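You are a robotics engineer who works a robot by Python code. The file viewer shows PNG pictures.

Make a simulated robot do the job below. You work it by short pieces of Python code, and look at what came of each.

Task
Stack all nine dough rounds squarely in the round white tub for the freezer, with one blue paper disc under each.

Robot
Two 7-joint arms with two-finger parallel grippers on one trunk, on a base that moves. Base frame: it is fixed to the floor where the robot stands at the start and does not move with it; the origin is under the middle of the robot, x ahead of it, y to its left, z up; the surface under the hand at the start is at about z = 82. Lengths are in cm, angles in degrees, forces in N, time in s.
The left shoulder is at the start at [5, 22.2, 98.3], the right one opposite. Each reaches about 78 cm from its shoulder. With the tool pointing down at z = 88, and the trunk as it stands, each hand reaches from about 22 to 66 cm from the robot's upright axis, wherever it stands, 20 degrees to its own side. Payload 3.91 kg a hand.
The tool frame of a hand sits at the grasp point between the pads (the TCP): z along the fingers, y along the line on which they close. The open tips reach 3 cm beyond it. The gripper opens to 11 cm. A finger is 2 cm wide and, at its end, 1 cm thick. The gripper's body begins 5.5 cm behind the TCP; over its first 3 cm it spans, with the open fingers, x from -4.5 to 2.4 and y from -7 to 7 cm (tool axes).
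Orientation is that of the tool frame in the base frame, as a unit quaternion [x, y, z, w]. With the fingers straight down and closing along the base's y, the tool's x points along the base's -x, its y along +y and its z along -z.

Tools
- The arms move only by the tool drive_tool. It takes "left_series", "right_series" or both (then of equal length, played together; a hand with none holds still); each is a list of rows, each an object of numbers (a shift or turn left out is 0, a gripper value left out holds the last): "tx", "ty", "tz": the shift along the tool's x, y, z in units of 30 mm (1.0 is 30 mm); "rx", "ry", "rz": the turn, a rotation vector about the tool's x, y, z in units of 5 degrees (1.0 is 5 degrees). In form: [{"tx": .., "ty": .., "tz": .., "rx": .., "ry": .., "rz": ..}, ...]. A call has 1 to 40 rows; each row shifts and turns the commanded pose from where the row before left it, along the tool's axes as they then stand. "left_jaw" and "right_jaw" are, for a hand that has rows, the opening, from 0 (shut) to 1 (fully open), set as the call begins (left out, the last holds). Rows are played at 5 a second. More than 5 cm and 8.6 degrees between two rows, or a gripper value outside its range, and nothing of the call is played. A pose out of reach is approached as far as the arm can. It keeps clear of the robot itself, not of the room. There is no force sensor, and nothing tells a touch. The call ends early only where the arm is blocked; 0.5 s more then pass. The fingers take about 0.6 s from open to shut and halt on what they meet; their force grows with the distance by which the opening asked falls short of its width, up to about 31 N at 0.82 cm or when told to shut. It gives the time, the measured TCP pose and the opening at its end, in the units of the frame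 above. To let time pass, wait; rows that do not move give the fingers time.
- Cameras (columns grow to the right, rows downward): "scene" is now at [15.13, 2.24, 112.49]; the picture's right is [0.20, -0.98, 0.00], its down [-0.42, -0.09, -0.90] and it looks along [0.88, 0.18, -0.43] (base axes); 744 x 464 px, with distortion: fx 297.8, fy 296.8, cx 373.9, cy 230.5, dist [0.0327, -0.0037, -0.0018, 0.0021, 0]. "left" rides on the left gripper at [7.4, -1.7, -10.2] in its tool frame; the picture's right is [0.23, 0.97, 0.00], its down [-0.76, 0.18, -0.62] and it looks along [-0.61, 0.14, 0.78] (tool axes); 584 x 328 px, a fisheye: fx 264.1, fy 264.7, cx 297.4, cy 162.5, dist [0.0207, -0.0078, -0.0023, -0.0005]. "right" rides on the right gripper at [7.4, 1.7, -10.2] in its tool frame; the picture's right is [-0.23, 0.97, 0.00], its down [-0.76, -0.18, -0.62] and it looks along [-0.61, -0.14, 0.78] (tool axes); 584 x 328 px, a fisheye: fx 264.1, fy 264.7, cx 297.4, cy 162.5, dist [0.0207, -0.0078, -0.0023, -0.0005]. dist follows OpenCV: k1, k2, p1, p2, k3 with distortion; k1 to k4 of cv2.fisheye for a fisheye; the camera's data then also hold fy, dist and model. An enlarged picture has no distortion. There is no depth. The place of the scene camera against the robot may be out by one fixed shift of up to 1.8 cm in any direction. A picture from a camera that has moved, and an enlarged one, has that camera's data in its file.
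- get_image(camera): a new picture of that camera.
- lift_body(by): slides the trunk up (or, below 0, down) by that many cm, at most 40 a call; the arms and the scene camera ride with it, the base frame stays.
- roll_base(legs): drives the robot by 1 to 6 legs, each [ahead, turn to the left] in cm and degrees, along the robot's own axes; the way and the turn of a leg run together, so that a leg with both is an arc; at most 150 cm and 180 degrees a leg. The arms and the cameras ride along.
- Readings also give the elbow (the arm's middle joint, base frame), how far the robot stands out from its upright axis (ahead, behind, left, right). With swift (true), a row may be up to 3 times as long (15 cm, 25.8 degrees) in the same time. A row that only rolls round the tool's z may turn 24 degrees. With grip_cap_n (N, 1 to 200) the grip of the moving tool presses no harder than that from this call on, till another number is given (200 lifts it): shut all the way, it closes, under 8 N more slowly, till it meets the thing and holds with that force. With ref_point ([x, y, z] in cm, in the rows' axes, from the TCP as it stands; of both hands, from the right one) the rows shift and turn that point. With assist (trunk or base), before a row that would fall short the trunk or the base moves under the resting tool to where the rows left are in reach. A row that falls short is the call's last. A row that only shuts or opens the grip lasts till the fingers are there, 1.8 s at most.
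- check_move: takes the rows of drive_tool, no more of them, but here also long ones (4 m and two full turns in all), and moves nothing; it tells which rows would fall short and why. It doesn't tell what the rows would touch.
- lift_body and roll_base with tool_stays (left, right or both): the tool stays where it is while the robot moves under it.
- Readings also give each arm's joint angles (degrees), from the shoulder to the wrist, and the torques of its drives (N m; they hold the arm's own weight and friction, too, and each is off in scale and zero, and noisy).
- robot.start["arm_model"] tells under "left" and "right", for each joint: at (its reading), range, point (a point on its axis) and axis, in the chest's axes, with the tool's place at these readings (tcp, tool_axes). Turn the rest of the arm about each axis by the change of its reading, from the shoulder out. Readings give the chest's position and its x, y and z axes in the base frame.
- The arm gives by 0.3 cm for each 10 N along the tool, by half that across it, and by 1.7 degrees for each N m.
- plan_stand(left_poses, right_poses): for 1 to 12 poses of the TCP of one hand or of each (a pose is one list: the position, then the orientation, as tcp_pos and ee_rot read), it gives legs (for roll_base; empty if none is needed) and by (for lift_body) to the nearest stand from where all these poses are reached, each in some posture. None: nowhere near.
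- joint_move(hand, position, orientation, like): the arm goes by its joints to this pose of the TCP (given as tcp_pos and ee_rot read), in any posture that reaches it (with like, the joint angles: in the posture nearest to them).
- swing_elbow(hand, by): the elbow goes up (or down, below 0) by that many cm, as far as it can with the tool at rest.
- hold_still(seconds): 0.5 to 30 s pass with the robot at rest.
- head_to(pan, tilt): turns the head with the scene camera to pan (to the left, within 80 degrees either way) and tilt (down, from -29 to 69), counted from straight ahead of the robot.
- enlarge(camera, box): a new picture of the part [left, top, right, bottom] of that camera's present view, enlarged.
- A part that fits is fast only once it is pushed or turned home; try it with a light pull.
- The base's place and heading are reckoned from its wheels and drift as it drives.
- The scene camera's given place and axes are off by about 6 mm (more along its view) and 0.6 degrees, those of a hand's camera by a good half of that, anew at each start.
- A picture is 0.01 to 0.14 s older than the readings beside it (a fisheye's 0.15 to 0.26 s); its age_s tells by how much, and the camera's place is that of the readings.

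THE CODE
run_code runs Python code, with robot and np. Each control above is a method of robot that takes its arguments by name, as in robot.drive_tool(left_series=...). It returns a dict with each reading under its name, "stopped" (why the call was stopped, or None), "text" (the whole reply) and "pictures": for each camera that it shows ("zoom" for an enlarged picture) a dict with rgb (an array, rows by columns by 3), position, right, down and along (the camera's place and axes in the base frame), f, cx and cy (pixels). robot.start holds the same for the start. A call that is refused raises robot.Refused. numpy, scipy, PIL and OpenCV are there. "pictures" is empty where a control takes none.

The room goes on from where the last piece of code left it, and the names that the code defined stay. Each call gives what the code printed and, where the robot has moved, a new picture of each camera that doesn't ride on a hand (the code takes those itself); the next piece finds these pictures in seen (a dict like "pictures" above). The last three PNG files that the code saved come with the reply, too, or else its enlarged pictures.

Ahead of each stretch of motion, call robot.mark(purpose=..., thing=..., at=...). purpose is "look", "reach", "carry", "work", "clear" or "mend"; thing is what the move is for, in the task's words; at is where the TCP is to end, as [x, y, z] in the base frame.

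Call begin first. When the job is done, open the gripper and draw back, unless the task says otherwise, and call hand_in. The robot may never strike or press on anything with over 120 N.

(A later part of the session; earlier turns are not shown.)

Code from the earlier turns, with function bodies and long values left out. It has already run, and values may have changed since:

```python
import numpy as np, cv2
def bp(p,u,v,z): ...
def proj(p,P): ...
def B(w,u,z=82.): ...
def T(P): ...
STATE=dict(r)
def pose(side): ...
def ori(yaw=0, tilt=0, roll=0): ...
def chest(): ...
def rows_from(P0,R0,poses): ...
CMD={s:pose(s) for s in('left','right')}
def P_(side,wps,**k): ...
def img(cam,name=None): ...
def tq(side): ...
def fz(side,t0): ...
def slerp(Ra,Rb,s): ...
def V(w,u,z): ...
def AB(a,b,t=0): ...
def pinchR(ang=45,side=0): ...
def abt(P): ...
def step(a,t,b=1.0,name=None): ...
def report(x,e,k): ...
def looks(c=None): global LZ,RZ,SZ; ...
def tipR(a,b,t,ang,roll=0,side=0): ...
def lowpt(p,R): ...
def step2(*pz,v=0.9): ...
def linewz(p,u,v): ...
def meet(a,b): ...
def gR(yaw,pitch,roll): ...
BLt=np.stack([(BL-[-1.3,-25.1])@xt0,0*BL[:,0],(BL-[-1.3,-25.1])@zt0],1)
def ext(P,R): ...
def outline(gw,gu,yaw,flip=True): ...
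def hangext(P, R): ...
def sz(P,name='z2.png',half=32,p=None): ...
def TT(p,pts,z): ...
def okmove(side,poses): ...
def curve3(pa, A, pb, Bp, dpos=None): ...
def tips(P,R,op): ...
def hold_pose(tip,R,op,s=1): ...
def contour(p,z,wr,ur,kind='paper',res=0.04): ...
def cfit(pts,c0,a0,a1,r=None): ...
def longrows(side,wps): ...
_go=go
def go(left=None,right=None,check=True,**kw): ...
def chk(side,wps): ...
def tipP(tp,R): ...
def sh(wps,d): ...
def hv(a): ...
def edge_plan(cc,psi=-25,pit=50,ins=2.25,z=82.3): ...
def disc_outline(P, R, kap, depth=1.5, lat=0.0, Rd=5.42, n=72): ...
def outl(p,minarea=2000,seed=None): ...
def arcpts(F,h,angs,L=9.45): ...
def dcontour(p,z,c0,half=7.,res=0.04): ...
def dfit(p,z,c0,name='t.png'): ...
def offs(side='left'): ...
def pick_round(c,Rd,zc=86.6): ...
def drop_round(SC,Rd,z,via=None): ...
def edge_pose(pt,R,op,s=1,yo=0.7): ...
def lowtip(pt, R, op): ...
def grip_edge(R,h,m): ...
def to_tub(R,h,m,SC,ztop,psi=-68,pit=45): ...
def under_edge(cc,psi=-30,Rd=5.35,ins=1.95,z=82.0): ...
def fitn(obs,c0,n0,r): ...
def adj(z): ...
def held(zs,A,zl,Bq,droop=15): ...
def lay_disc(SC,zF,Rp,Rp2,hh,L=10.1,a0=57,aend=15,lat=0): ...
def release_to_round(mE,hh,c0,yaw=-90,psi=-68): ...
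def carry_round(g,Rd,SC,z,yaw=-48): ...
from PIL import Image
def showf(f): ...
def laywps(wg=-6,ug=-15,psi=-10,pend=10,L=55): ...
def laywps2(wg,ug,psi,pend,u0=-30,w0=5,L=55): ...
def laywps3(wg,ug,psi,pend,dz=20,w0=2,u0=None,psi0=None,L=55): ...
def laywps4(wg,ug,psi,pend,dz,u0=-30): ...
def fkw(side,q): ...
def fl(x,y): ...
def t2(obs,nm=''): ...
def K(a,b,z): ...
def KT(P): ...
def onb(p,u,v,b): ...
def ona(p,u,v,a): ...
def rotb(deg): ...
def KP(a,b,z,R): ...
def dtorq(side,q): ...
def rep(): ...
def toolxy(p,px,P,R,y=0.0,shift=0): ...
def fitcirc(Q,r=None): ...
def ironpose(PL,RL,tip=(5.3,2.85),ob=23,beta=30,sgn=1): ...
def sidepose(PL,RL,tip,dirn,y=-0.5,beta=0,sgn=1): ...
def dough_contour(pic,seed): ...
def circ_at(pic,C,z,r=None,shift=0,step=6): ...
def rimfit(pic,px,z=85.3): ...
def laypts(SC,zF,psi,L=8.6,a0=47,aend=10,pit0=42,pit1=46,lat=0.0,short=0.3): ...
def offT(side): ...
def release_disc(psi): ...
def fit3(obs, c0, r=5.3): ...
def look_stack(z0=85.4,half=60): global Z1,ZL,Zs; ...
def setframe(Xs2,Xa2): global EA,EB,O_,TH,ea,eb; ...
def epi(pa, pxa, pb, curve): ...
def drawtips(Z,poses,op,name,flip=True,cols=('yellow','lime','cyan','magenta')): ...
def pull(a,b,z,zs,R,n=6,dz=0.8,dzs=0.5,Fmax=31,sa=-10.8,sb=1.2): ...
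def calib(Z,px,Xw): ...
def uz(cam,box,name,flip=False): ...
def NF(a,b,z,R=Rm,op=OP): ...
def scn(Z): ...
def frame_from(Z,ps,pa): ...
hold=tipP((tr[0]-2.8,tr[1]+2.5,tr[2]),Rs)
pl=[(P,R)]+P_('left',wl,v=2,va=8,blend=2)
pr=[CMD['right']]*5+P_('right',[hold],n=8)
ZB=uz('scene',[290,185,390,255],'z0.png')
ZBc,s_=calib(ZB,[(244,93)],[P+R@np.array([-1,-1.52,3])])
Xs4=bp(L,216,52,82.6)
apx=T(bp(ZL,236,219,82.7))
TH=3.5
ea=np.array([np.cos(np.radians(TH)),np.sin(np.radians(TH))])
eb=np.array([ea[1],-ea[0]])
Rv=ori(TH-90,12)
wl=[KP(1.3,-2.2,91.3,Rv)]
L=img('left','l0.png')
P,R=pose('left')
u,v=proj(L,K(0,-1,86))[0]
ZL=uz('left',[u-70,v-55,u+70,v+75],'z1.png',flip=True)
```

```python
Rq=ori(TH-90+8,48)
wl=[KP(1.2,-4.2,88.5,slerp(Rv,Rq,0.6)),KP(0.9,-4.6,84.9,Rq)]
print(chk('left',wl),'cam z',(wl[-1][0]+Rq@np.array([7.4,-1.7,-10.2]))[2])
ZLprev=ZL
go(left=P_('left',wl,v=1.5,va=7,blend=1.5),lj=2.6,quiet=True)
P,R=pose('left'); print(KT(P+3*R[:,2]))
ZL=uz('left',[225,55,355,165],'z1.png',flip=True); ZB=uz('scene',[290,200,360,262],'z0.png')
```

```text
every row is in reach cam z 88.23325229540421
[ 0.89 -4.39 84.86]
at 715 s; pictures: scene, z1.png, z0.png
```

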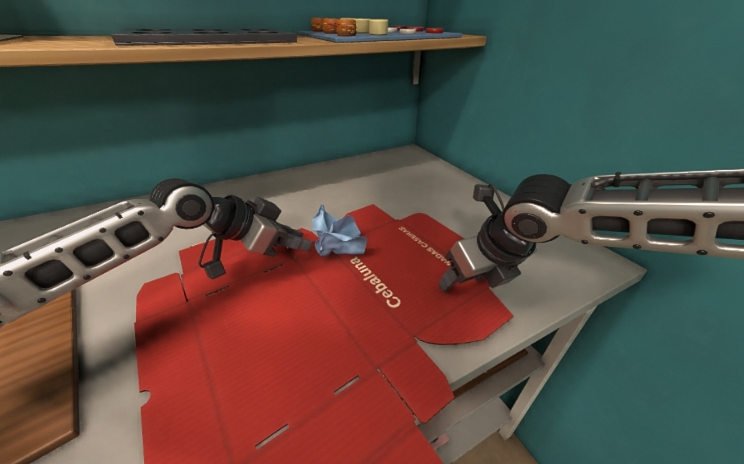

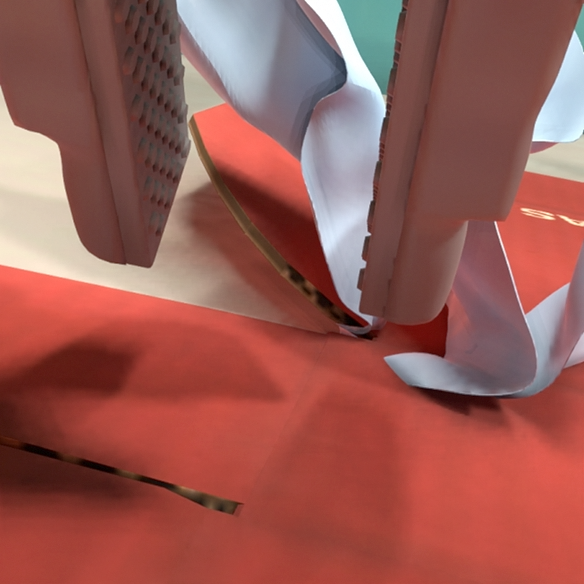

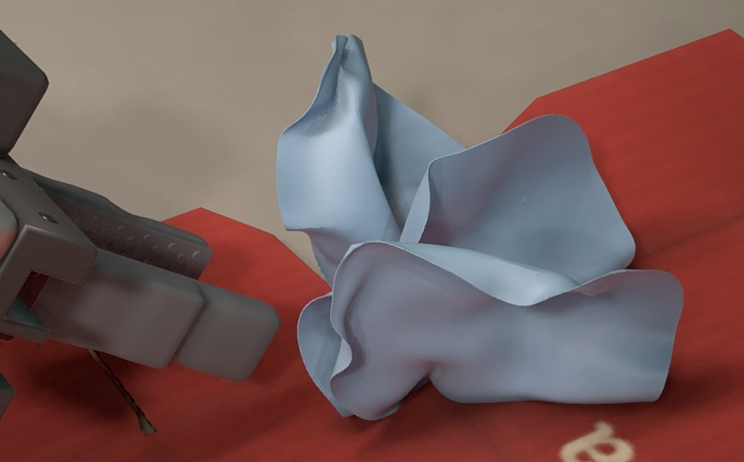

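```python
wl=[KP(0.9,-3.2,85.4,Rq),KP(0.85,-0.3,85.2,Rq)]
go(left=P_('left',wl,v=0.8,blend=0.5),lj=2.7,quiet=True)
P,R=pose('left'); print(KT(P+3*R[:,2]))
ZL=uz('left',[220,35,370,165],'z1.png',flip=True); ZB=uz('scene',[290,200,360,262],'z0.png')
```

```text
[ 0.92 -0.15 85.09]
at 717 s; pictures: scene, z1.png, z0.png
```

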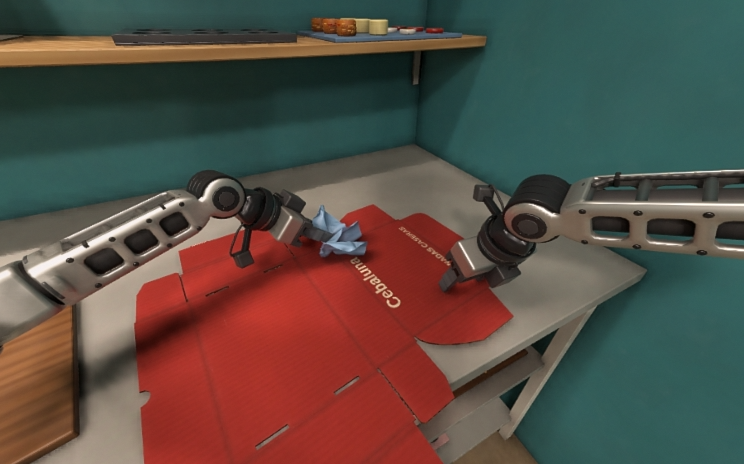

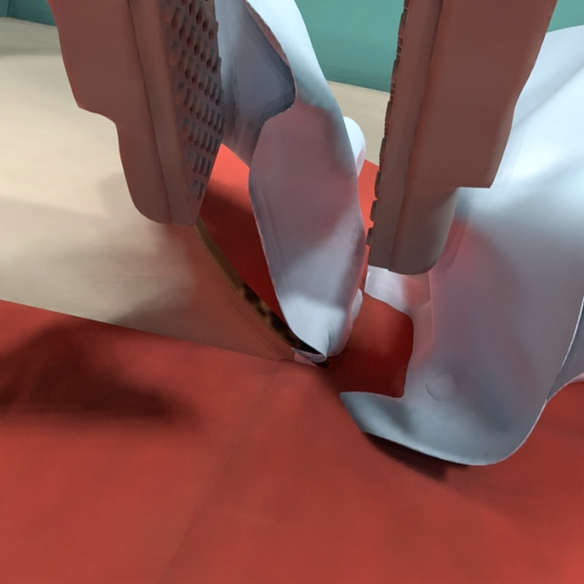

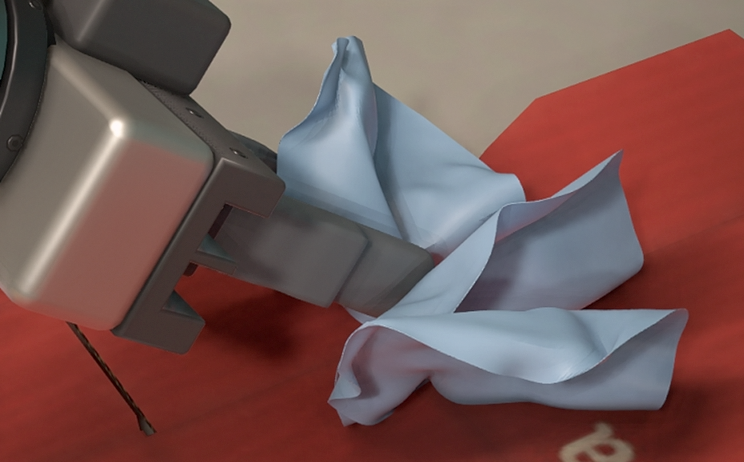

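```python
P,R=CMD['left']
go(left=P_('left',[(P+0.6*R[:,2],R)],v=0.6),quiet=True)
go(left=[CMD['left']]*2,lj=0,cap=200,quiet=True); print(STATE['left_width'])
T0l=tq('left'); T0r=tq('right')
Ra=ori(TH-90-6,42)
for (a_,b_,z_) in [(2.4,-0.8,84.9),(3.4,-1.5,84.7),(4.3,-2.0,84.7),(5.2,-2.5,84.7),(6.1,-3.0,84.7)]:
    _go(left=P_('left',[KP(a_,b_,z_,Ra)],v=0.5,va=4),quiet=True); rep()
    F=fz('left',T0l)
    if np.linalg.norm(F)>16 or STATE['left_width']<0.07 or STATE['stopped']: break
L=img('left'); ZB=uz('scene',[285,190,375,262],'z0.png')
u,v=proj(L,K(2,0,84))[0]; ZL=uz('left',[u-75,v-55,u+75,v+55],'z1.png',flip=True)
```

```text
0.38
L tip [ 2.14 -0.68 84.8 ] off [-0.23 -0.11 -0.12] w 0.35 F [-3.6  0.8 -1.5] | R off [ 0.64 -0.13  1.73] F [ 0.2  0.9 -0. ]
L tip [ 3.18 -1.29 84.64] off [-0.18 -0.21 -0.08] w 0.35 F [-5.4 -0.2 -0.1] | R off [ 0.64 -0.13  1.73] F [ 0.3  0.6 -0. ]
L tip [ 3.98 -1.67 84.74] off [-0.27 -0.34  0.03] w 0.4 F [-5.9 -1.4 -0.4] | R off [ 0.64 -0.13  1.73] F [ 0.7  0.9 -0.5]
L tip [ 4.93 -2.32 84.45] off [-0.25 -0.19 -0.25] w 0.13 F [-5.   0.4 -0.3] | R off [ 0.64 -0.13  1.73] F [ 0.2  0.9 -0.2]
L tip [ 5.52 -2.65 84.57] off [-0.51 -0.37 -0.15] w 0.19 F [-11.3  -3.3  -2.1] | R off [ 0.61 -0.01  1.71] F [1.8 3.1 0. ]
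at 730 s; pictures: scene, z0.png, z1.png
```

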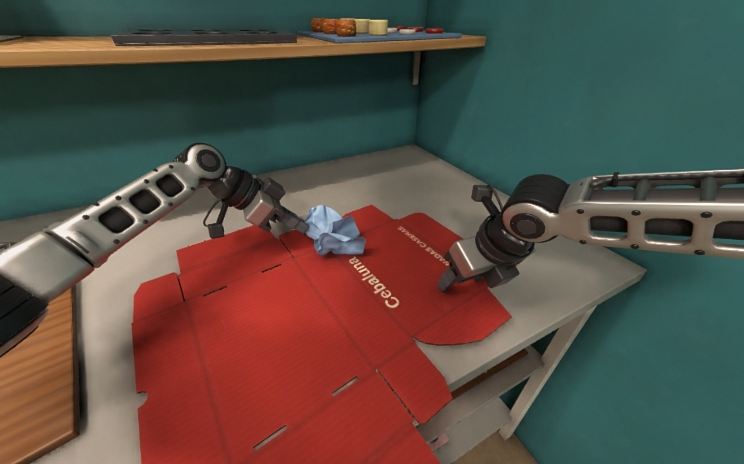

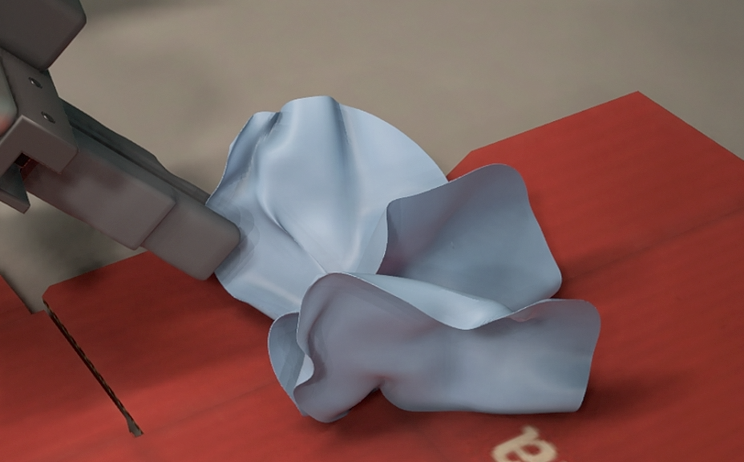

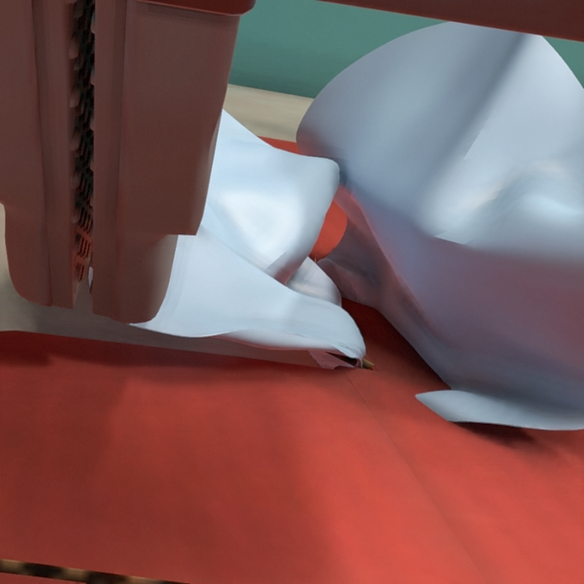

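```python
p=img('left'); Image.fromarray(p['rgb']).resize((1168,656)).save('l.png')
p=img('right'); Image.fromarray(p['rgb']).resize((1168,656)).save('r.png')
sz(K(0,0,83),'s.png',half=50)
rep()
```

```text
L tip [ 5.52 -2.65 84.57] off [-0.51 -0.37 -0.15] w 0.19 F [-11.3  -3.3  -2.1] | R off [ 0.61 -0.01  1.71] F [1.8 3.1 0. ]
at 731 s; pictures: l.png, r.png, s.png
```

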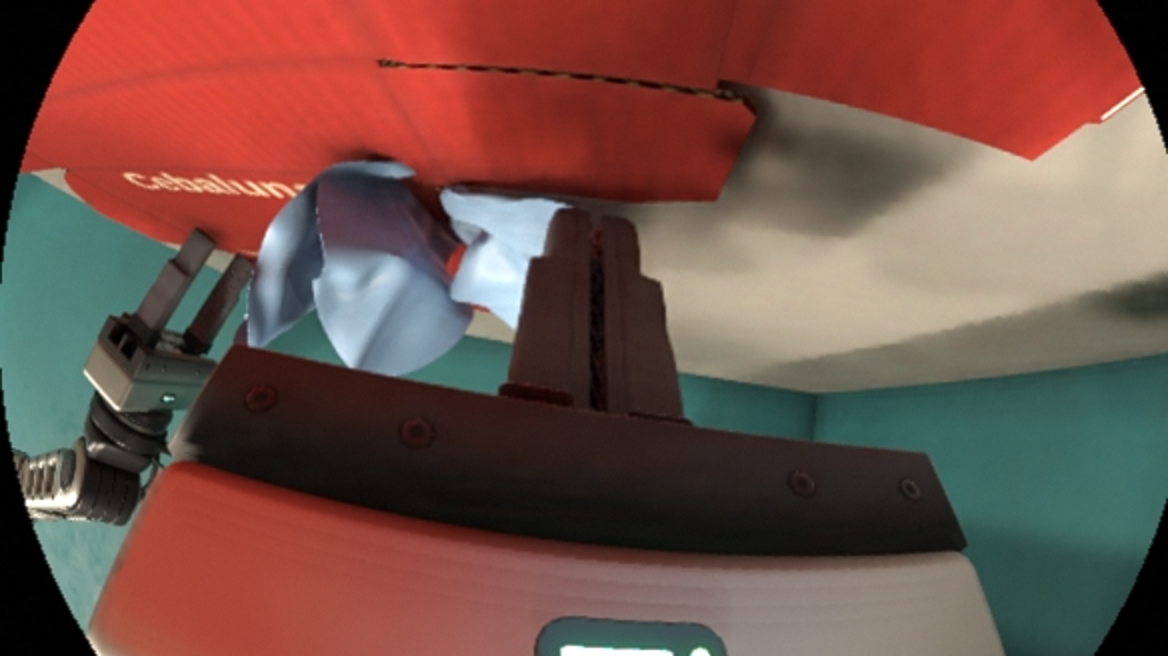

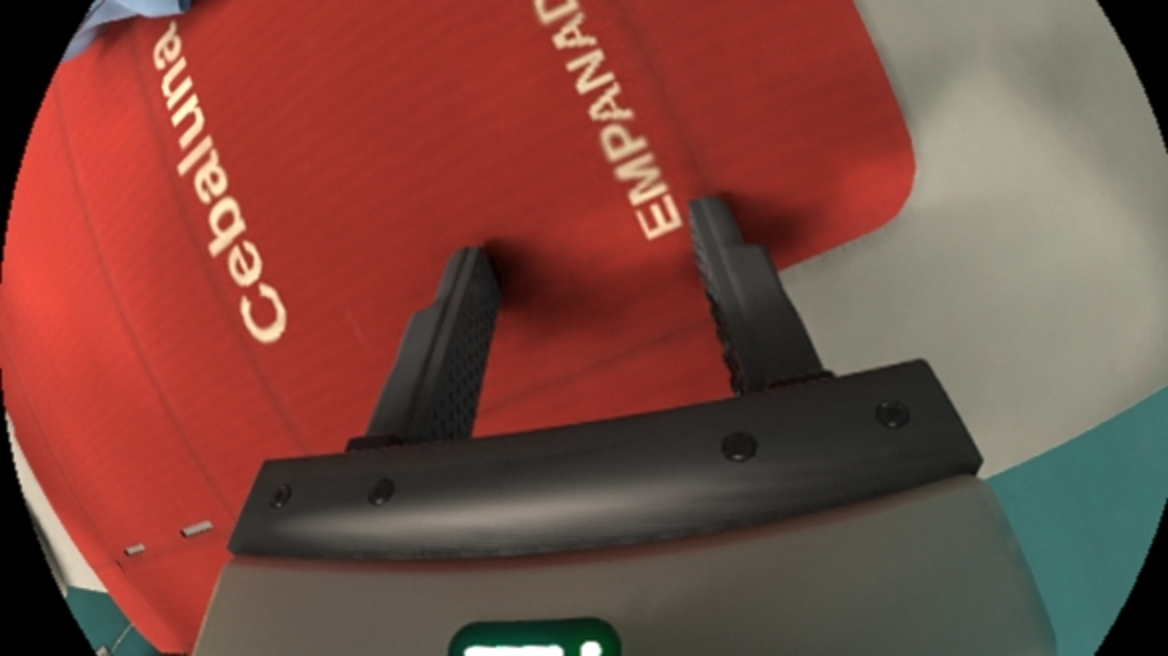

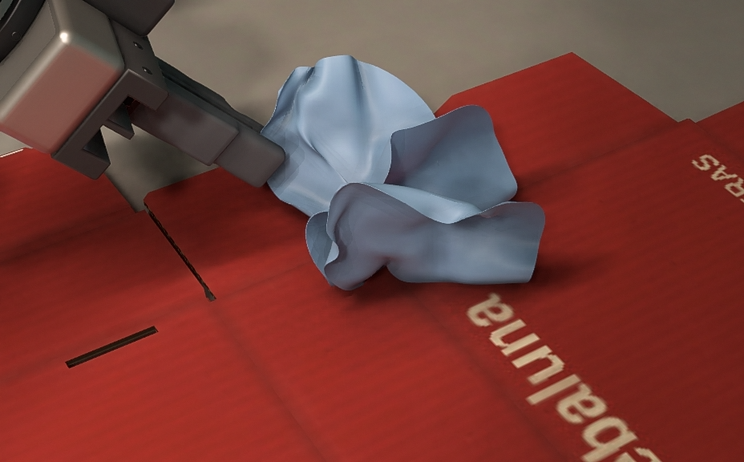

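```python
uz('left',[180,60,330,180],'l0.png',flip=True)
robot.mark(purpose='mend',thing='blue paper disc stuck through the box blank',at=list(map(float,K(7.6,-3.6,84.7))))
Ra=CMD['left'][1]
go(left=P_('left',[KP(7.0,-3.4,84.7,Ra)],v=0.3),quiet=True); rep()
uz('left',[180,60,330,180],'l1.png',flip=True)
sz(K(0,0,83),'s.png',half=40)
```

```text
L tip [ 6.02 -2.72 84.48] off [-0.87 -0.72 -0.24] w 0.19 F [-15.7  -5.7  -2.2] | R off [0.72 0.22 1.8 ] F [2.9 5.4 1.9]
at 733 s; pictures: scene, l0.png, l1.png, s.png
```

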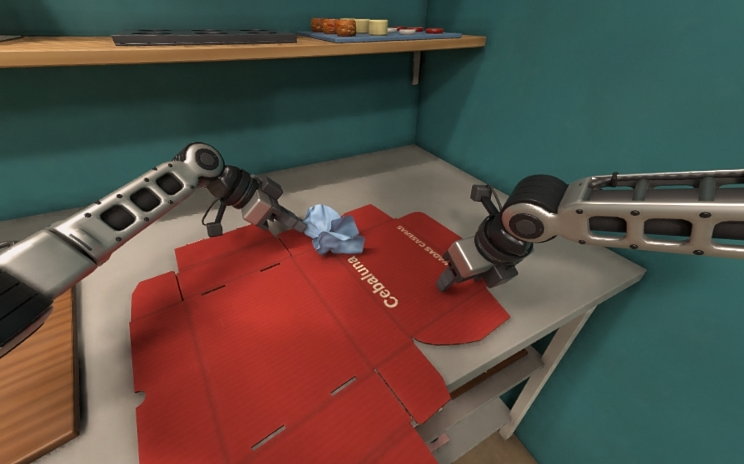

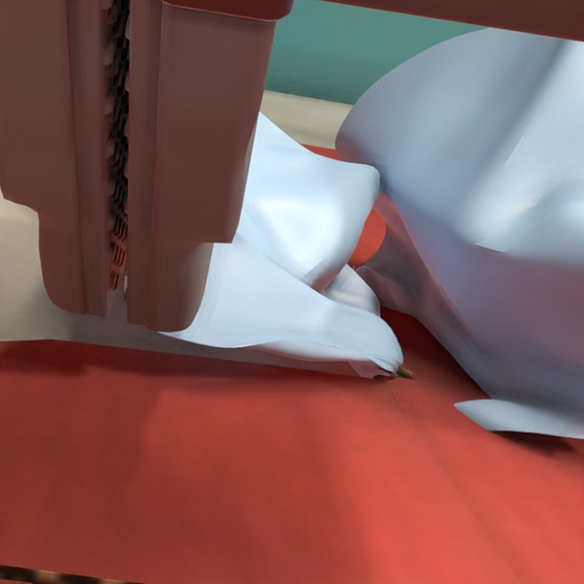

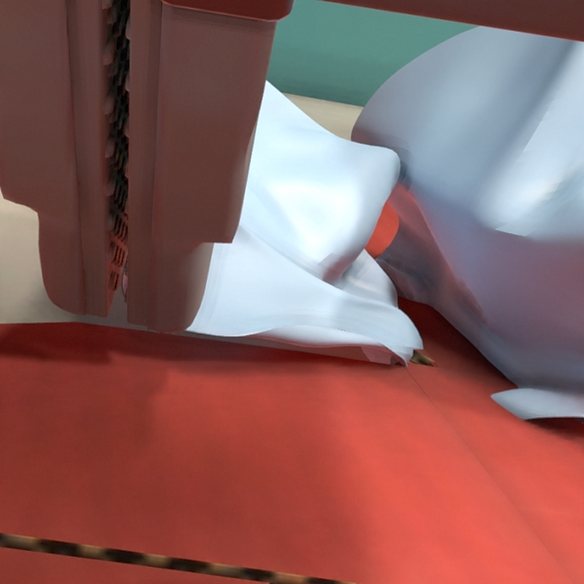

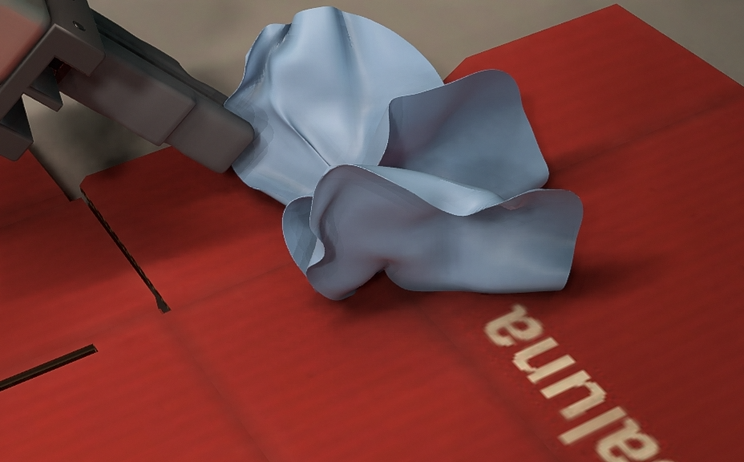

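```python
go(left=P_('left',[KP(7.9,-3.8,84.7,Ra)],v=0.3),quiet=True); rep()
uz('left',[180,60,330,180],'l0.png',flip=True)
if STATE['left_width']>0.1 and np.linalg.norm(pose('left')[0]-CMD['left'][0])>0.8:
    go(left=P_('left',[KP(8.8,-4.1,84.7,Ra)],v=0.3),quiet=True); rep()
    uz('left',[180,60,330,180],'l1.png',flip=True)
sz(K(0,0,83),'s.png',half=40)
```

```text
L tip [ 6.87 -3.05 84.42] off [-0.89 -0.78 -0.31] w 0.19 F [-20.3  -8.6  -2.6] | R off [0.86 0.57 1.68] F [8.2 8.8 0.7]
L tip [ 7.73 -3.27 84.51] off [-0.92 -0.87 -0.22] w 0.19 F [-20.3  -8.6  -2.1] | R off [0.75 0.54 1.88] F [5.9 9.9 1.5]
at 740 s; pictures: scene, l0.png, l1.png, s.png
```

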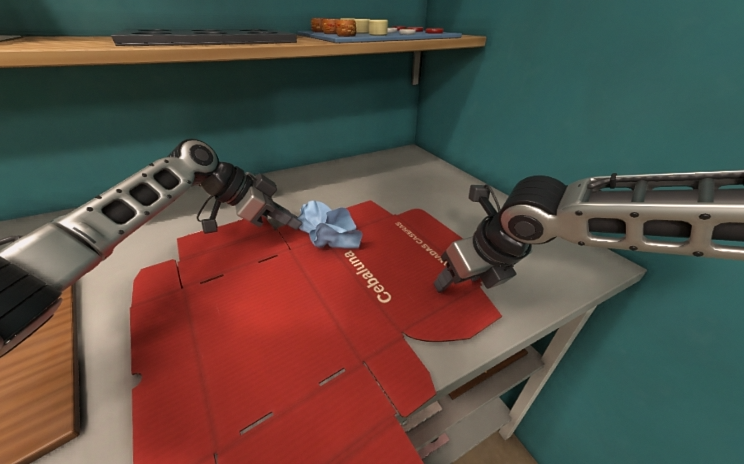

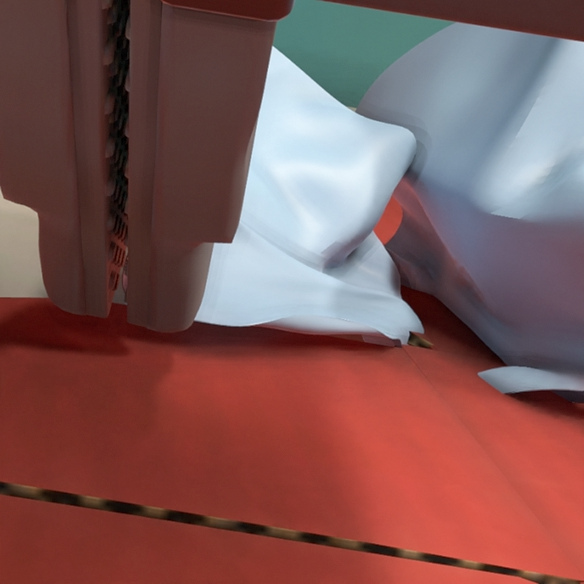

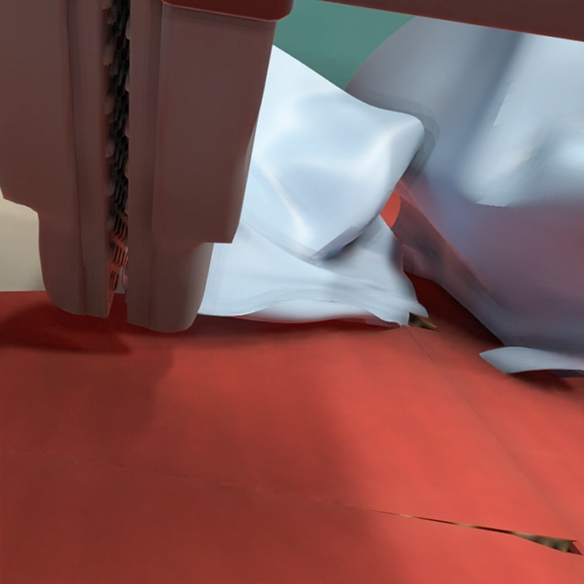

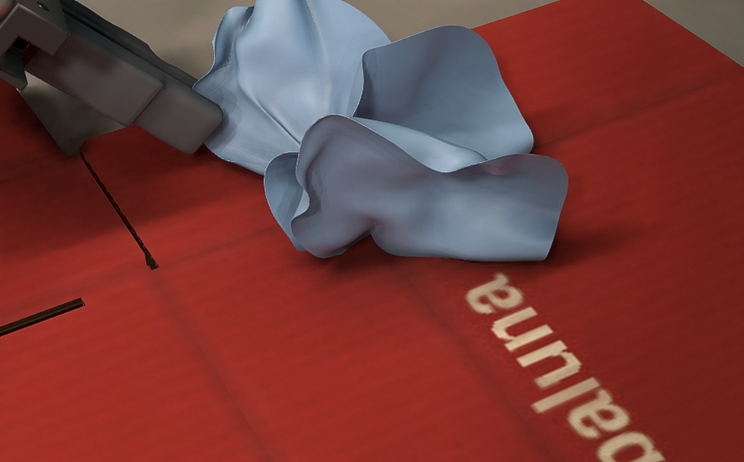

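```python
print(np.round(np.array(BLt),1))
Zl=uz('left',[255,75,320,130],'l0.png',flip=True)
p=img('left'); Image.fromarray(p['rgb'][::-1,::-1]).resize((1168,656)).save('l.png')
p=img('right'); Image.fromarray(p['rgb']).resize((1168,656)).save('r.png')
```

```text
[[-25.    0.   47.2]
 [-20.6   0.   48. ]
 [-19.    0.   47.5]
 [-19.3   0.   54.7]
 [ -2.8   0.   56.6]
 [ -1.5   0.   49.4]
 [  4.2   0.   50.3]
 [  6.9   0.   41.8]
 [  9.4   0.   45.1]
 [ 13.8   0.   48.3]
 [ 21.1   0.   49.2]
 [ 24.1   0.   43.3]
 [ 25.5   0.   42.7]
 [ 30.1   0.   43.1]
 [ 31.5   0.   42.2]
 [ 33.7   0.   20.3]
 [ 32.8   0.   19.1]
 [ 26.8   0.   17.6]
 [ 25.2   0.   11.4]
 [ 17.7   0.   10.5]
 [ 13.    0.   12.5]
 [ 10.3   0.   15.1]
 [  9.5   0.   15.1]
 [  9.6   0.    8.9]
 [  8.8   0.    6.6]
 [  4.2   0.    5.9]
 [  3.5   0.    6.8]
 [  2.8   0.    6.5]
 [  3.3  -0.   -0.7]
 [-13.3  -0.   -2.6]
 [-14.6   0.    4.5]
 [-20.1   0.    3.5]
 [-21.8   0.    6.9]
 [-24.1   0.   23.7]
 [-23.2   0.   25.1]
 [-24.6   0.   28. ]
 [-25.7   0.   45. ]]
at 740 s; pictures: l0.png, l.png, r.png
```

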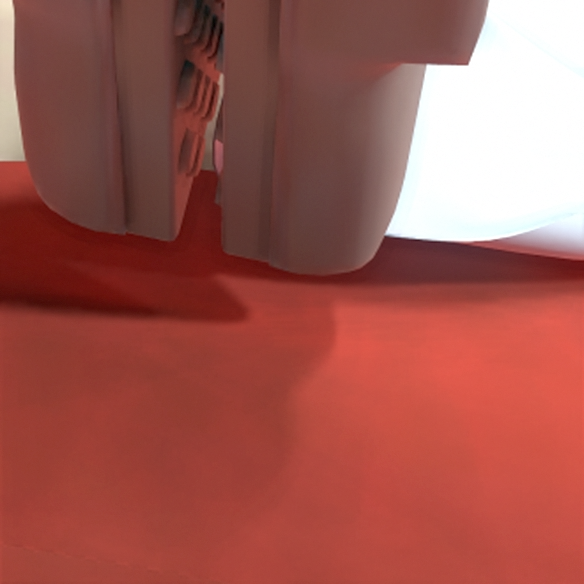

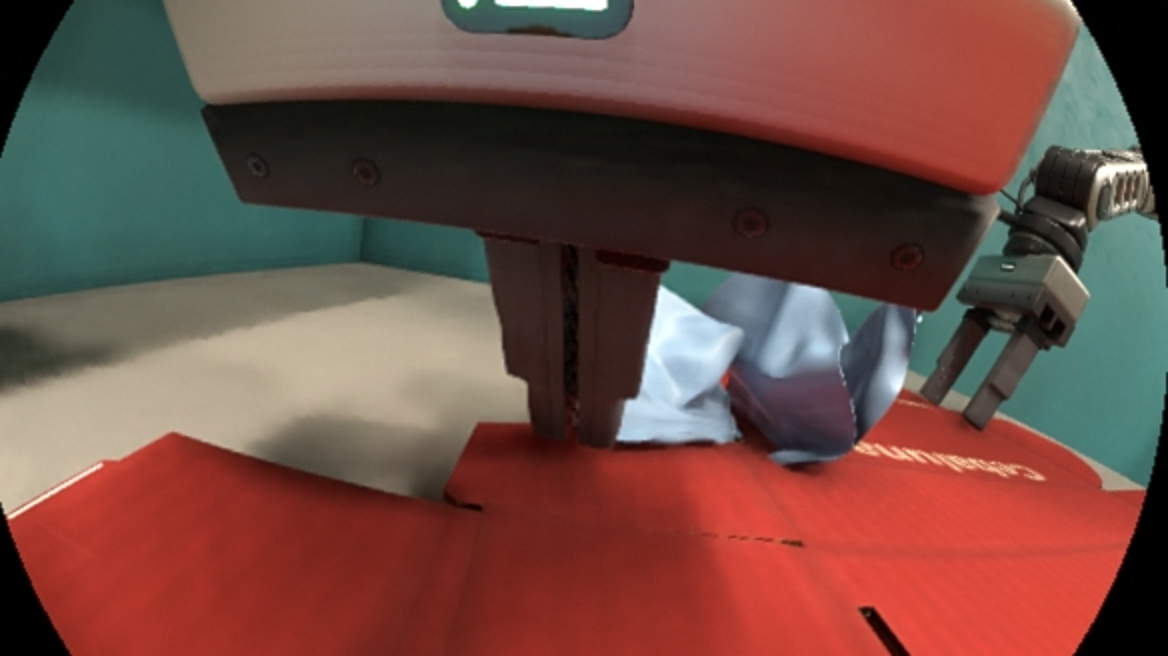

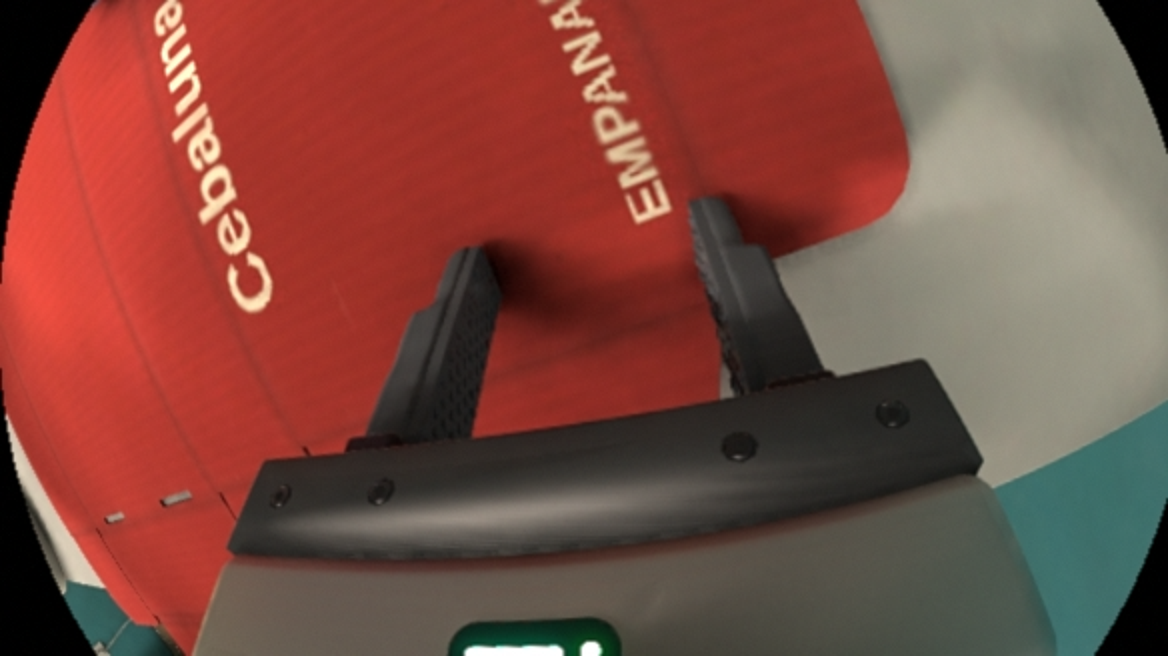

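```python
Zl=uz('left',[190,85,255,135],'l0.png',flip=True)
Zs=sz(K(-2,0,83),'s.png',half=50)
print(Zs['rgb'].shape)
```

```text
(462, 744, 3)
at 740 s; pictures: l0.png, s.png
```

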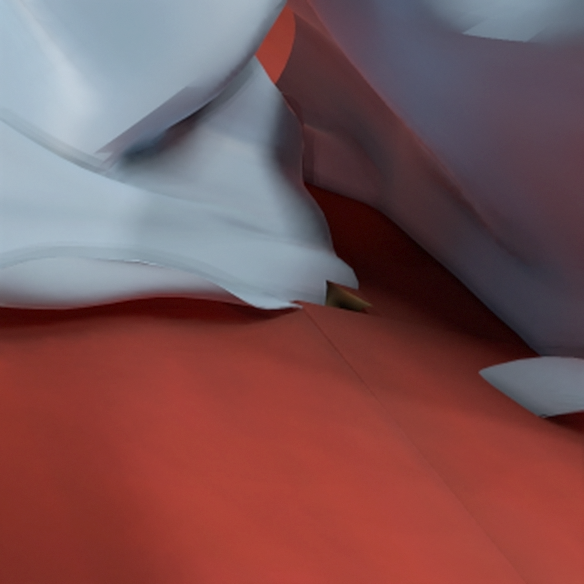

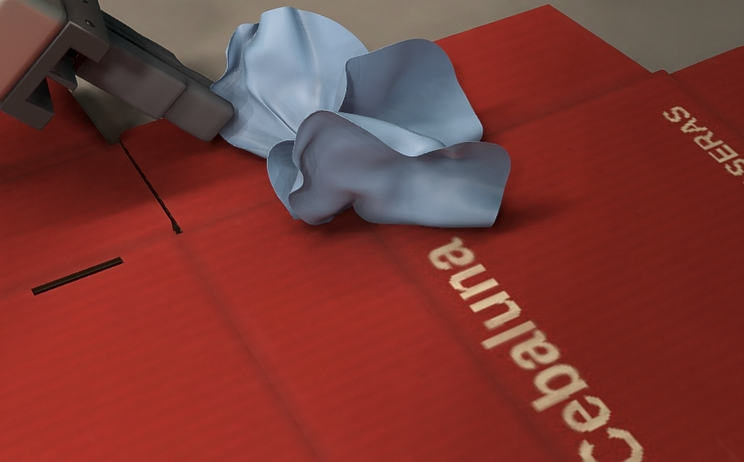

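```python
frame_from(Zs,(178,230),(457,239))
print(KT(pose('left')[0]+3*pose('left')[1][:,2]), KT(pose('right')[0]+3*pose('right')[1][:,2]))
print(STATE.keys())
for a,b in [(-10,17),(-7,17),(-5,17),(-3,17),(-7,14),(-5,14)]:
    for pit in (68,62):
        R=gR(-4,pit,90)
        print(a,b,pit,T(K(a,b,0))[:2].round(1), robot.check_move(right_series=rows_from(*CMD['right'],[KP(a,b,81,R)]))['text'][:110])
```

```text
z 83.9999999999999
O [ 34.56 -21.97] TH 1.4858457733634012
[ 6.74 -3.23 84.51] [-21.1   16.06  82.83]
dict_keys(['stopped', 'text', 'time_s', 'left_tcp_pos', 'left_ee_rot', 'left_width', 'left_joint angles', 'left_joint torques', 'left_elbow', 'right_tcp_pos', 'right_ee_rot', 'right_width', 'right_joint angles', 'right_joint torques', 'right_elbow', 'trunk travel left (down, up)', 'robot x, y, heading', 'stands out', 'chest position', 'chest axes', 'head pan, tilt', 'pictures', "right joints allow a turn about the tool's z of", 'stopped in leg 2', "left joints allow a turn about the tool's z of", 'right hand out of reach, approached as far as the arm can', 'left hand out of reach, approached as far as the arm can', 'stopped in row 3 (right hand)'])
-10 17 68 [ 25.  -39.2] every row is in reach
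-10 17 62 [ 25.  -39.2] every row is in reach
-7 17 68 [ 28.  -39.1] right hand would fall short: row 1 (row 1: joint 7 at its end (1 is at the shoulder); short by 2.5 cm and 0.0 
-7 17 62 [ 28.  -39.1] right hand would fall short: row 1 (row 1: joint 7 at its end (1 is at the shoulder); short by 0.5 cm and 0.0 
-5 17 68 [ 30.  -39.1] right hand would fall short: row 1 (row 1: joint 7 at its end (1 is at the shoulder); short by 4.6 cm and 0.0 
-5 17 62 [ 30.  -39.1] right hand would fall short: row 1 (row 1: joint 7 at its end (1 is at the shoulder); short by 2.6 cm and 1.0 
-3 17 68 [ 32. -39.] right hand would fall short: row 1 (row 1: joint 7 at its end (1 is at the shoulder); short by 6.6 cm and 0.0 
-3 17 62 [ 32. -39.] right hand would fall short: row 1 (row 1: joint 7 at its end (1 is at the shoulder); short by 4.6 cm and 1.0 
-7 14 68 [ 27.9 -36.1] right hand would fall short: row 1 (row 1: joint 7 at its end (1 is at the shoulder); short by 0.7 cm and 0.0 
-7 14 62 [ 27.9 -36.1] every row is in reach
-5 14 68 [ 29.9 -36.1] right hand would fall short: row 1 (row 1: joint 7 at its end (1 is at the shoulder); short by 2.9 cm and 0.0 
-5 14 62 [ 29.9 -36.1] right hand would fall short: row 1 (row 1: joint 7 at its end (1 is at the shoulder); short by 0.5 cm and 0.0
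at 740 s; pictures: scene
```

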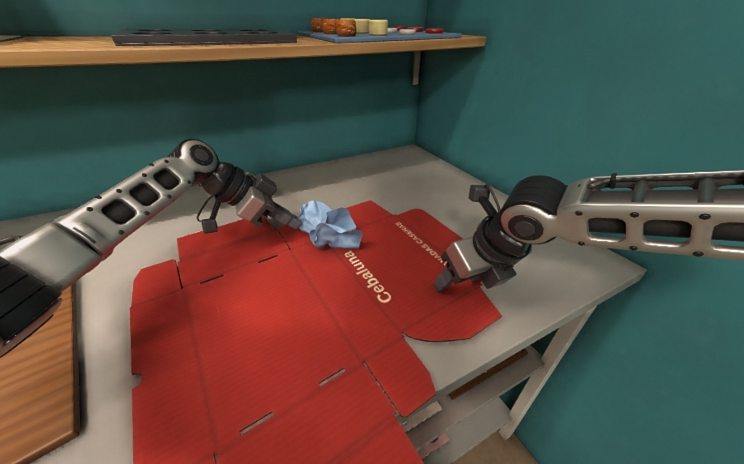

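```python
robot.mark(purpose='mend',thing='blue paper disc stuck through the box blank',at=list(map(float,K(2.8,-4.9,85.3))))
go(left=P_('left',[KP(4.6,-3.2,85.0,Ra),KP(2.6,-4.4,85.3,Ra)],v=1.0,blend=0.8),quiet=True); rep()
Rs=CMD['right'][1]; Rs2=gR(-4,66,90)
cur=KT(CMD['right'][0]+3*Rs[:,2])
go(right=P_('right',[KP(cur[0],cur[1],85.0,Rs),KP(-9.3,15,85.0,Rs2),KP(-9.3,15,83.0,Rs2)],v=2.5,blend=1.0),quiet=True)
T0l=tq('left').copy(); T0r=tq('right').copy()
go(right=P_('right',[KP(-9.3,15,80.2,Rs2)],v=0.6),quiet=True); rep()
Zl=uz('left',[200,70,330,170],'l0.png',flip=True)
Zs=sz(K(-2,0,83),'s.png',half=50)
```

```text
L tip [ 2.6  -4.42 85.27] off [-0.01  0.04 -0.04] w 0.11 F [ 2.7 -1.2  0.8] | R off [0.63 0.51 1.75] F [1.3 7.8 1.2]
MISMATCH right time_s: 746.0
left_tcp_pos: [80.45, 2.28, 87.59]
left_ee_rot: [0.598, 0.716, -0.229, 0.28]
left_width: 0.11
left_joint angles: [52.5, 51.3, -44.3, 77.9, 91.0, -65.0, -40.7]
left_joint torques: [11.63, 3.99, 5.12, 2.68, 0.24, 0.48, 0.04]
left_elbow: [55.96, 32.75, 97.82]
right_tcp_pos: [72.93, -21.27, 85.35]
right_ee_rot: [0.974, 0.075, 0.214, -0.016]
right_width: 6.04
right_joint angles: [89.5, -0
Traceback (most recent call last):
  File "code338", line 7, in <module>
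    go(right=P_('right',[KP(-9.3,15,80.2,Rs2)],v=0.6),quiet=True); rep()
    ~~^^^^^^^^^^^^^^^^^^^^^^^^^^^^^^^^^^^^^^^^^^^^^^^^^^^^^^^^^^^
  File "code153", line 14, in go
    print('MISMATCH',s,r['text'][:400]); raise RuntimeError('mismatch')
                                         ^^^^^^^^^^^^^^^^^^^^^^^^^^^^^^
RuntimeError: mismatch
at 746 s; pictures: scene
```

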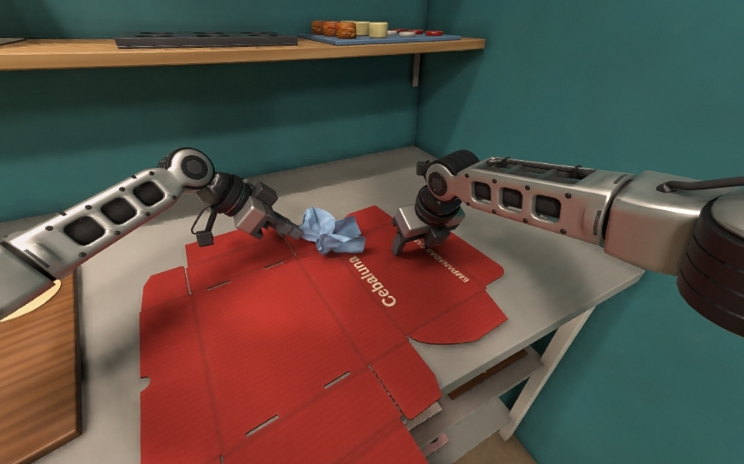

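```python
rep(); print(chest()[0])
Zl=uz('left',[190,70,320,170],'l0.png',flip=True)
Zs=sz(K(-2,0,83),'s.png',half=50)
p=img('right'); Image.fromarray(p['rgb']).resize((1168,656)).save('r.png')
```

```text
L tip [ 2.56 -4.35 85.37] off [-0.06 -0.04  0.06] w 0.11 F [-0.2  0.8 -0.1] | R off [0.11 0.28 2.41] F [-5.4  3.3 29.8]
[ 16.06   3.28 108.74]
at 746 s; pictures: l0.png, s.png, r.png
```

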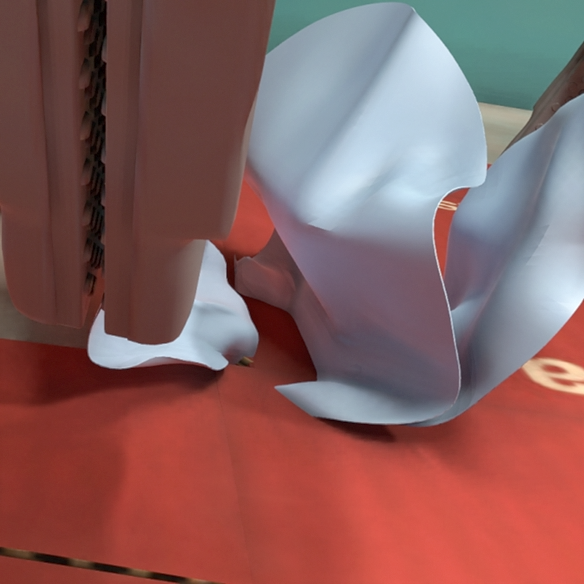

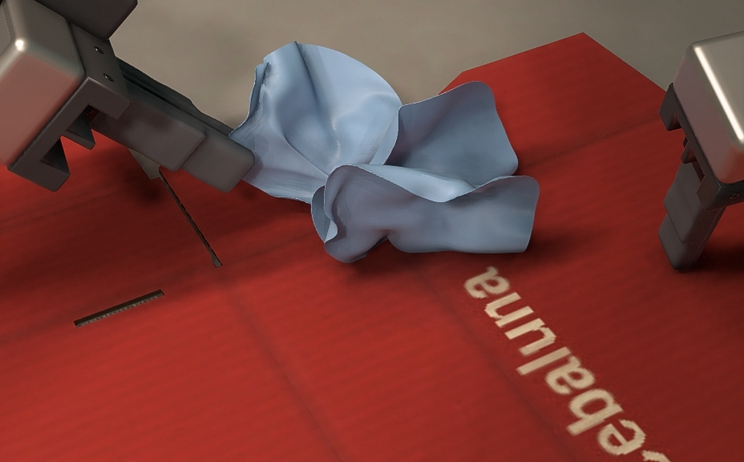

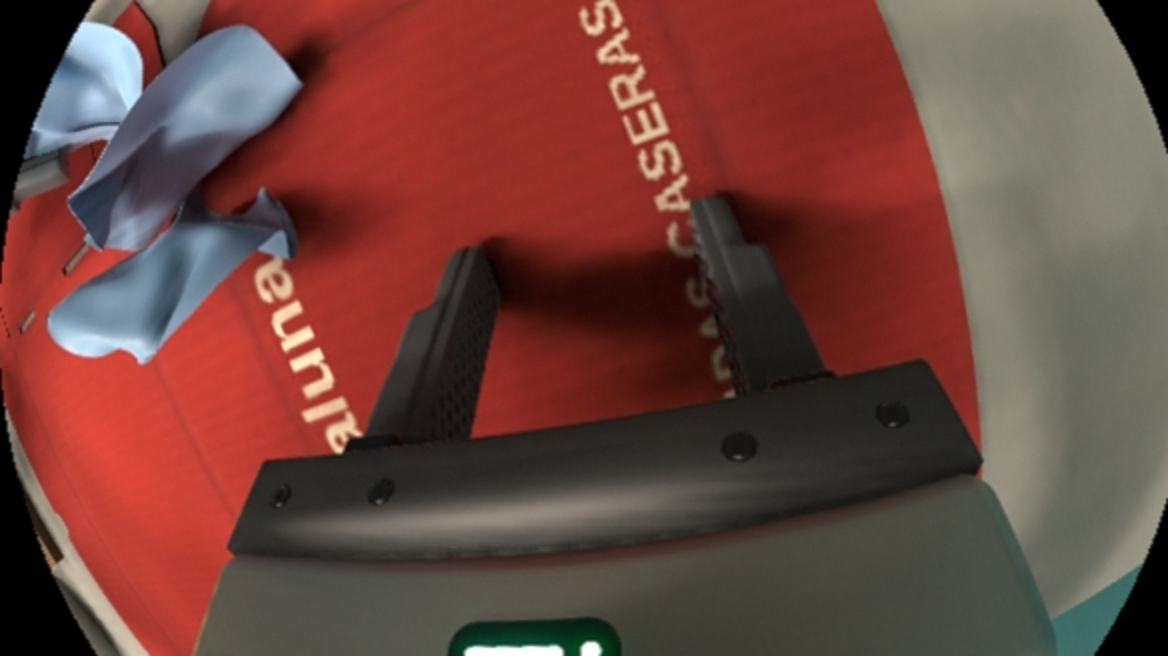

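```python
frame_from(Zs,(219,264),(494,267))
rep()
uz('right',[0,0,170,190],'r0.png')
Zl=uz('left',[200,85,280,150],'l0.png',flip=True)
```

```text
z 82.79999999999997
O [ 34.01 -22.64] TH 2.358185565699756
L tip [ 3.2  -4.96 85.37] off [-0.06 -0.04  0.06] w 0.11 F [-0.2  0.8 -0.1] | R off [0.11 0.28 2.41] F [-5.4  3.3 29.8]
at 746 s; pictures: r0.png, l0.png
```

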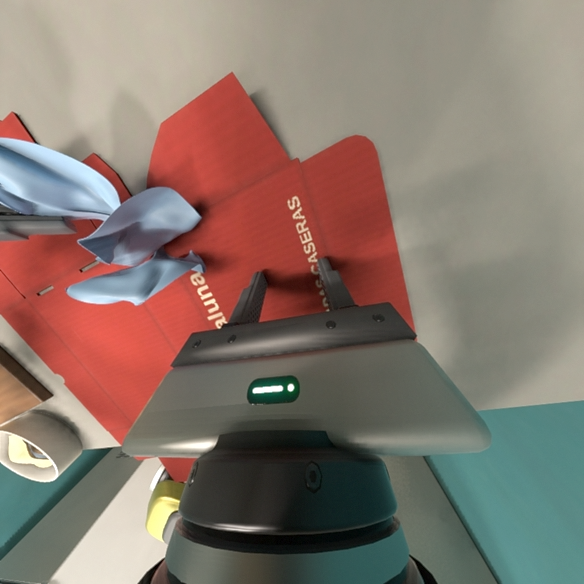

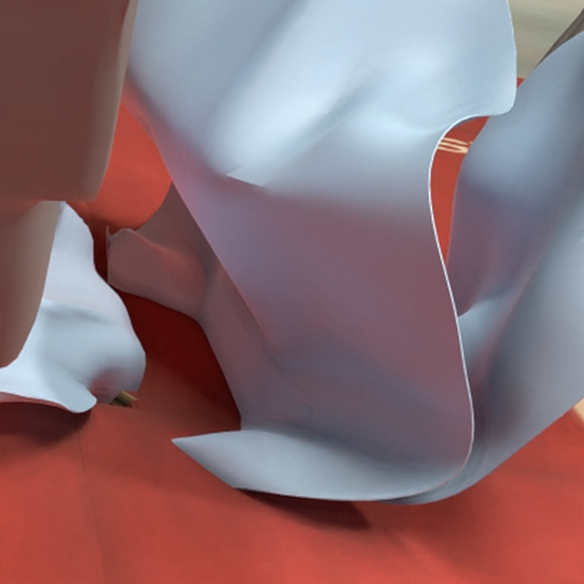

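```python
def polar(r,ang,z): return KP(r*np.cos(np.radians(ang)),-r*np.sin(np.radians(ang)),z,Ra)
robot.mark(purpose='mend',thing='blue paper disc stuck through the box blank',at=list(map(float,polar(9,60,85.8)[0])))
go(left=P_('left',[polar(7.6,60,85.6)],v=0.5),quiet=True); rep()
uz('left',[200,85,300,165],'l0.png',flip=True)
go(left=P_('left',[polar(8.6,60,85.8)],v=0.4),quiet=True); rep()
uz('left',[200,85,300,165],'l1.png',flip=True)
Zs=sz(K(-2,0,83),'s.png',half=40)
```

```text
L tip [ 3.7  -6.53 85.47] off [-0.11 -0.04 -0.14] w 0.11 F [ 0.1  0.1 -0.7] | R off [0.13 0.27 2.41] F [-4.   3.4 28.9]
L tip [ 4.37 -7.39 85.8 ] off [ 0.05 -0.04 -0.02] w 0.11 F [ 1.2 -2.2 -1. ] | R off [0.13 0.27 2.41] F [-4.4  3.3 29. ]
at 749 s; pictures: scene, l0.png, l1.png, s.png
```

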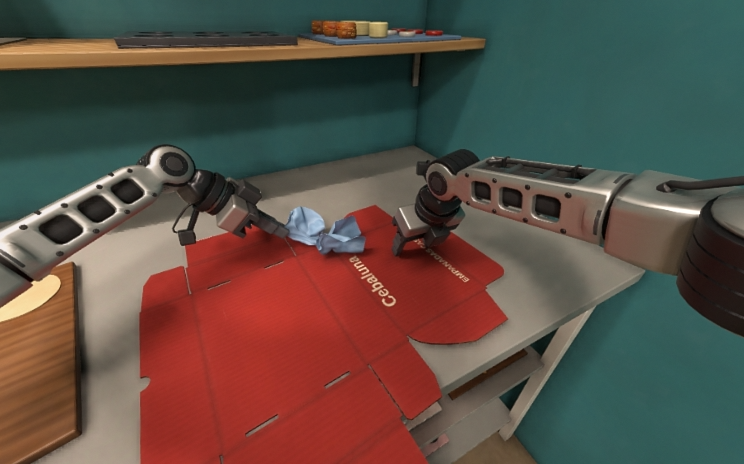

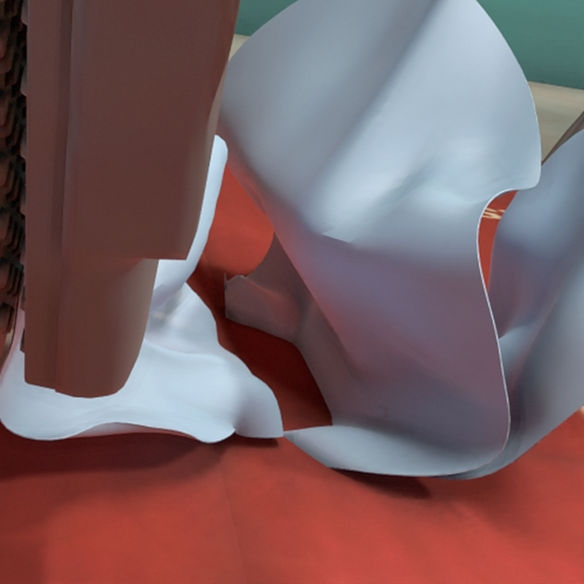

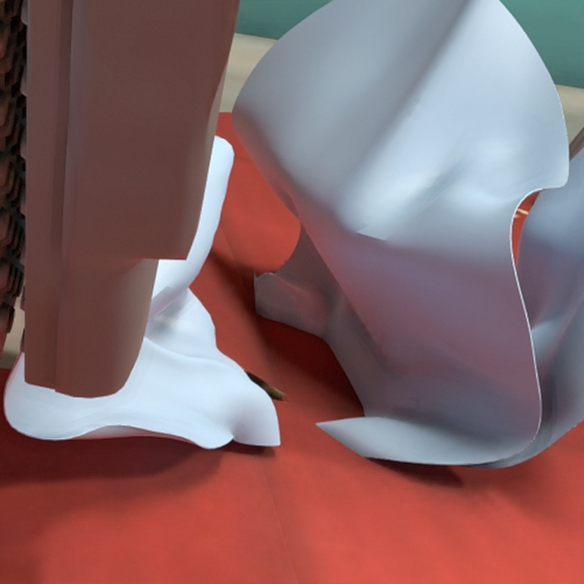

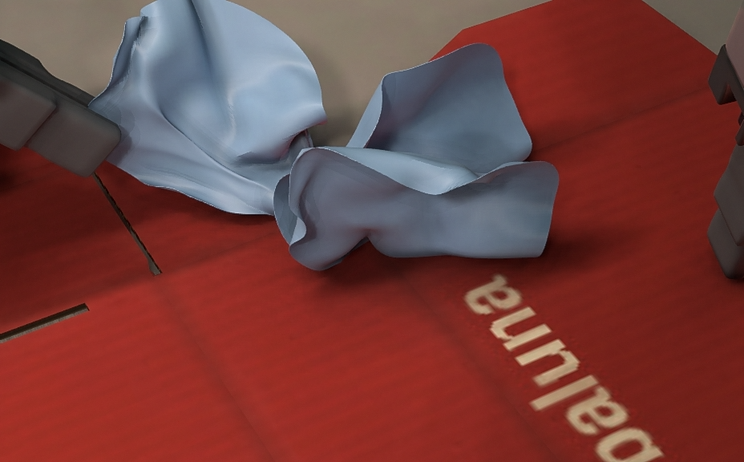

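```python
go(left=P_('left',[polar(10.3,57,86.6)],v=0.6),quiet=True); rep()
uz('left',[200,70,320,165],'l0.png',flip=True)
Zs=sz(K(0,-2,84),'s.png',half=40)
uz('right',[0,0,110,100],'r0.png')
```

```text
L tip [ 5.54 -8.56 86.6 ] off [-0.09 -0.07 -0.02] w 0.11 F [ 0.5 -2.3 -0.8] | R off [0.13 0.27 2.41] F [-5.2  3.7 29.2]
at 751 s; pictures: scene, l0.png, s.png, r0.png
```

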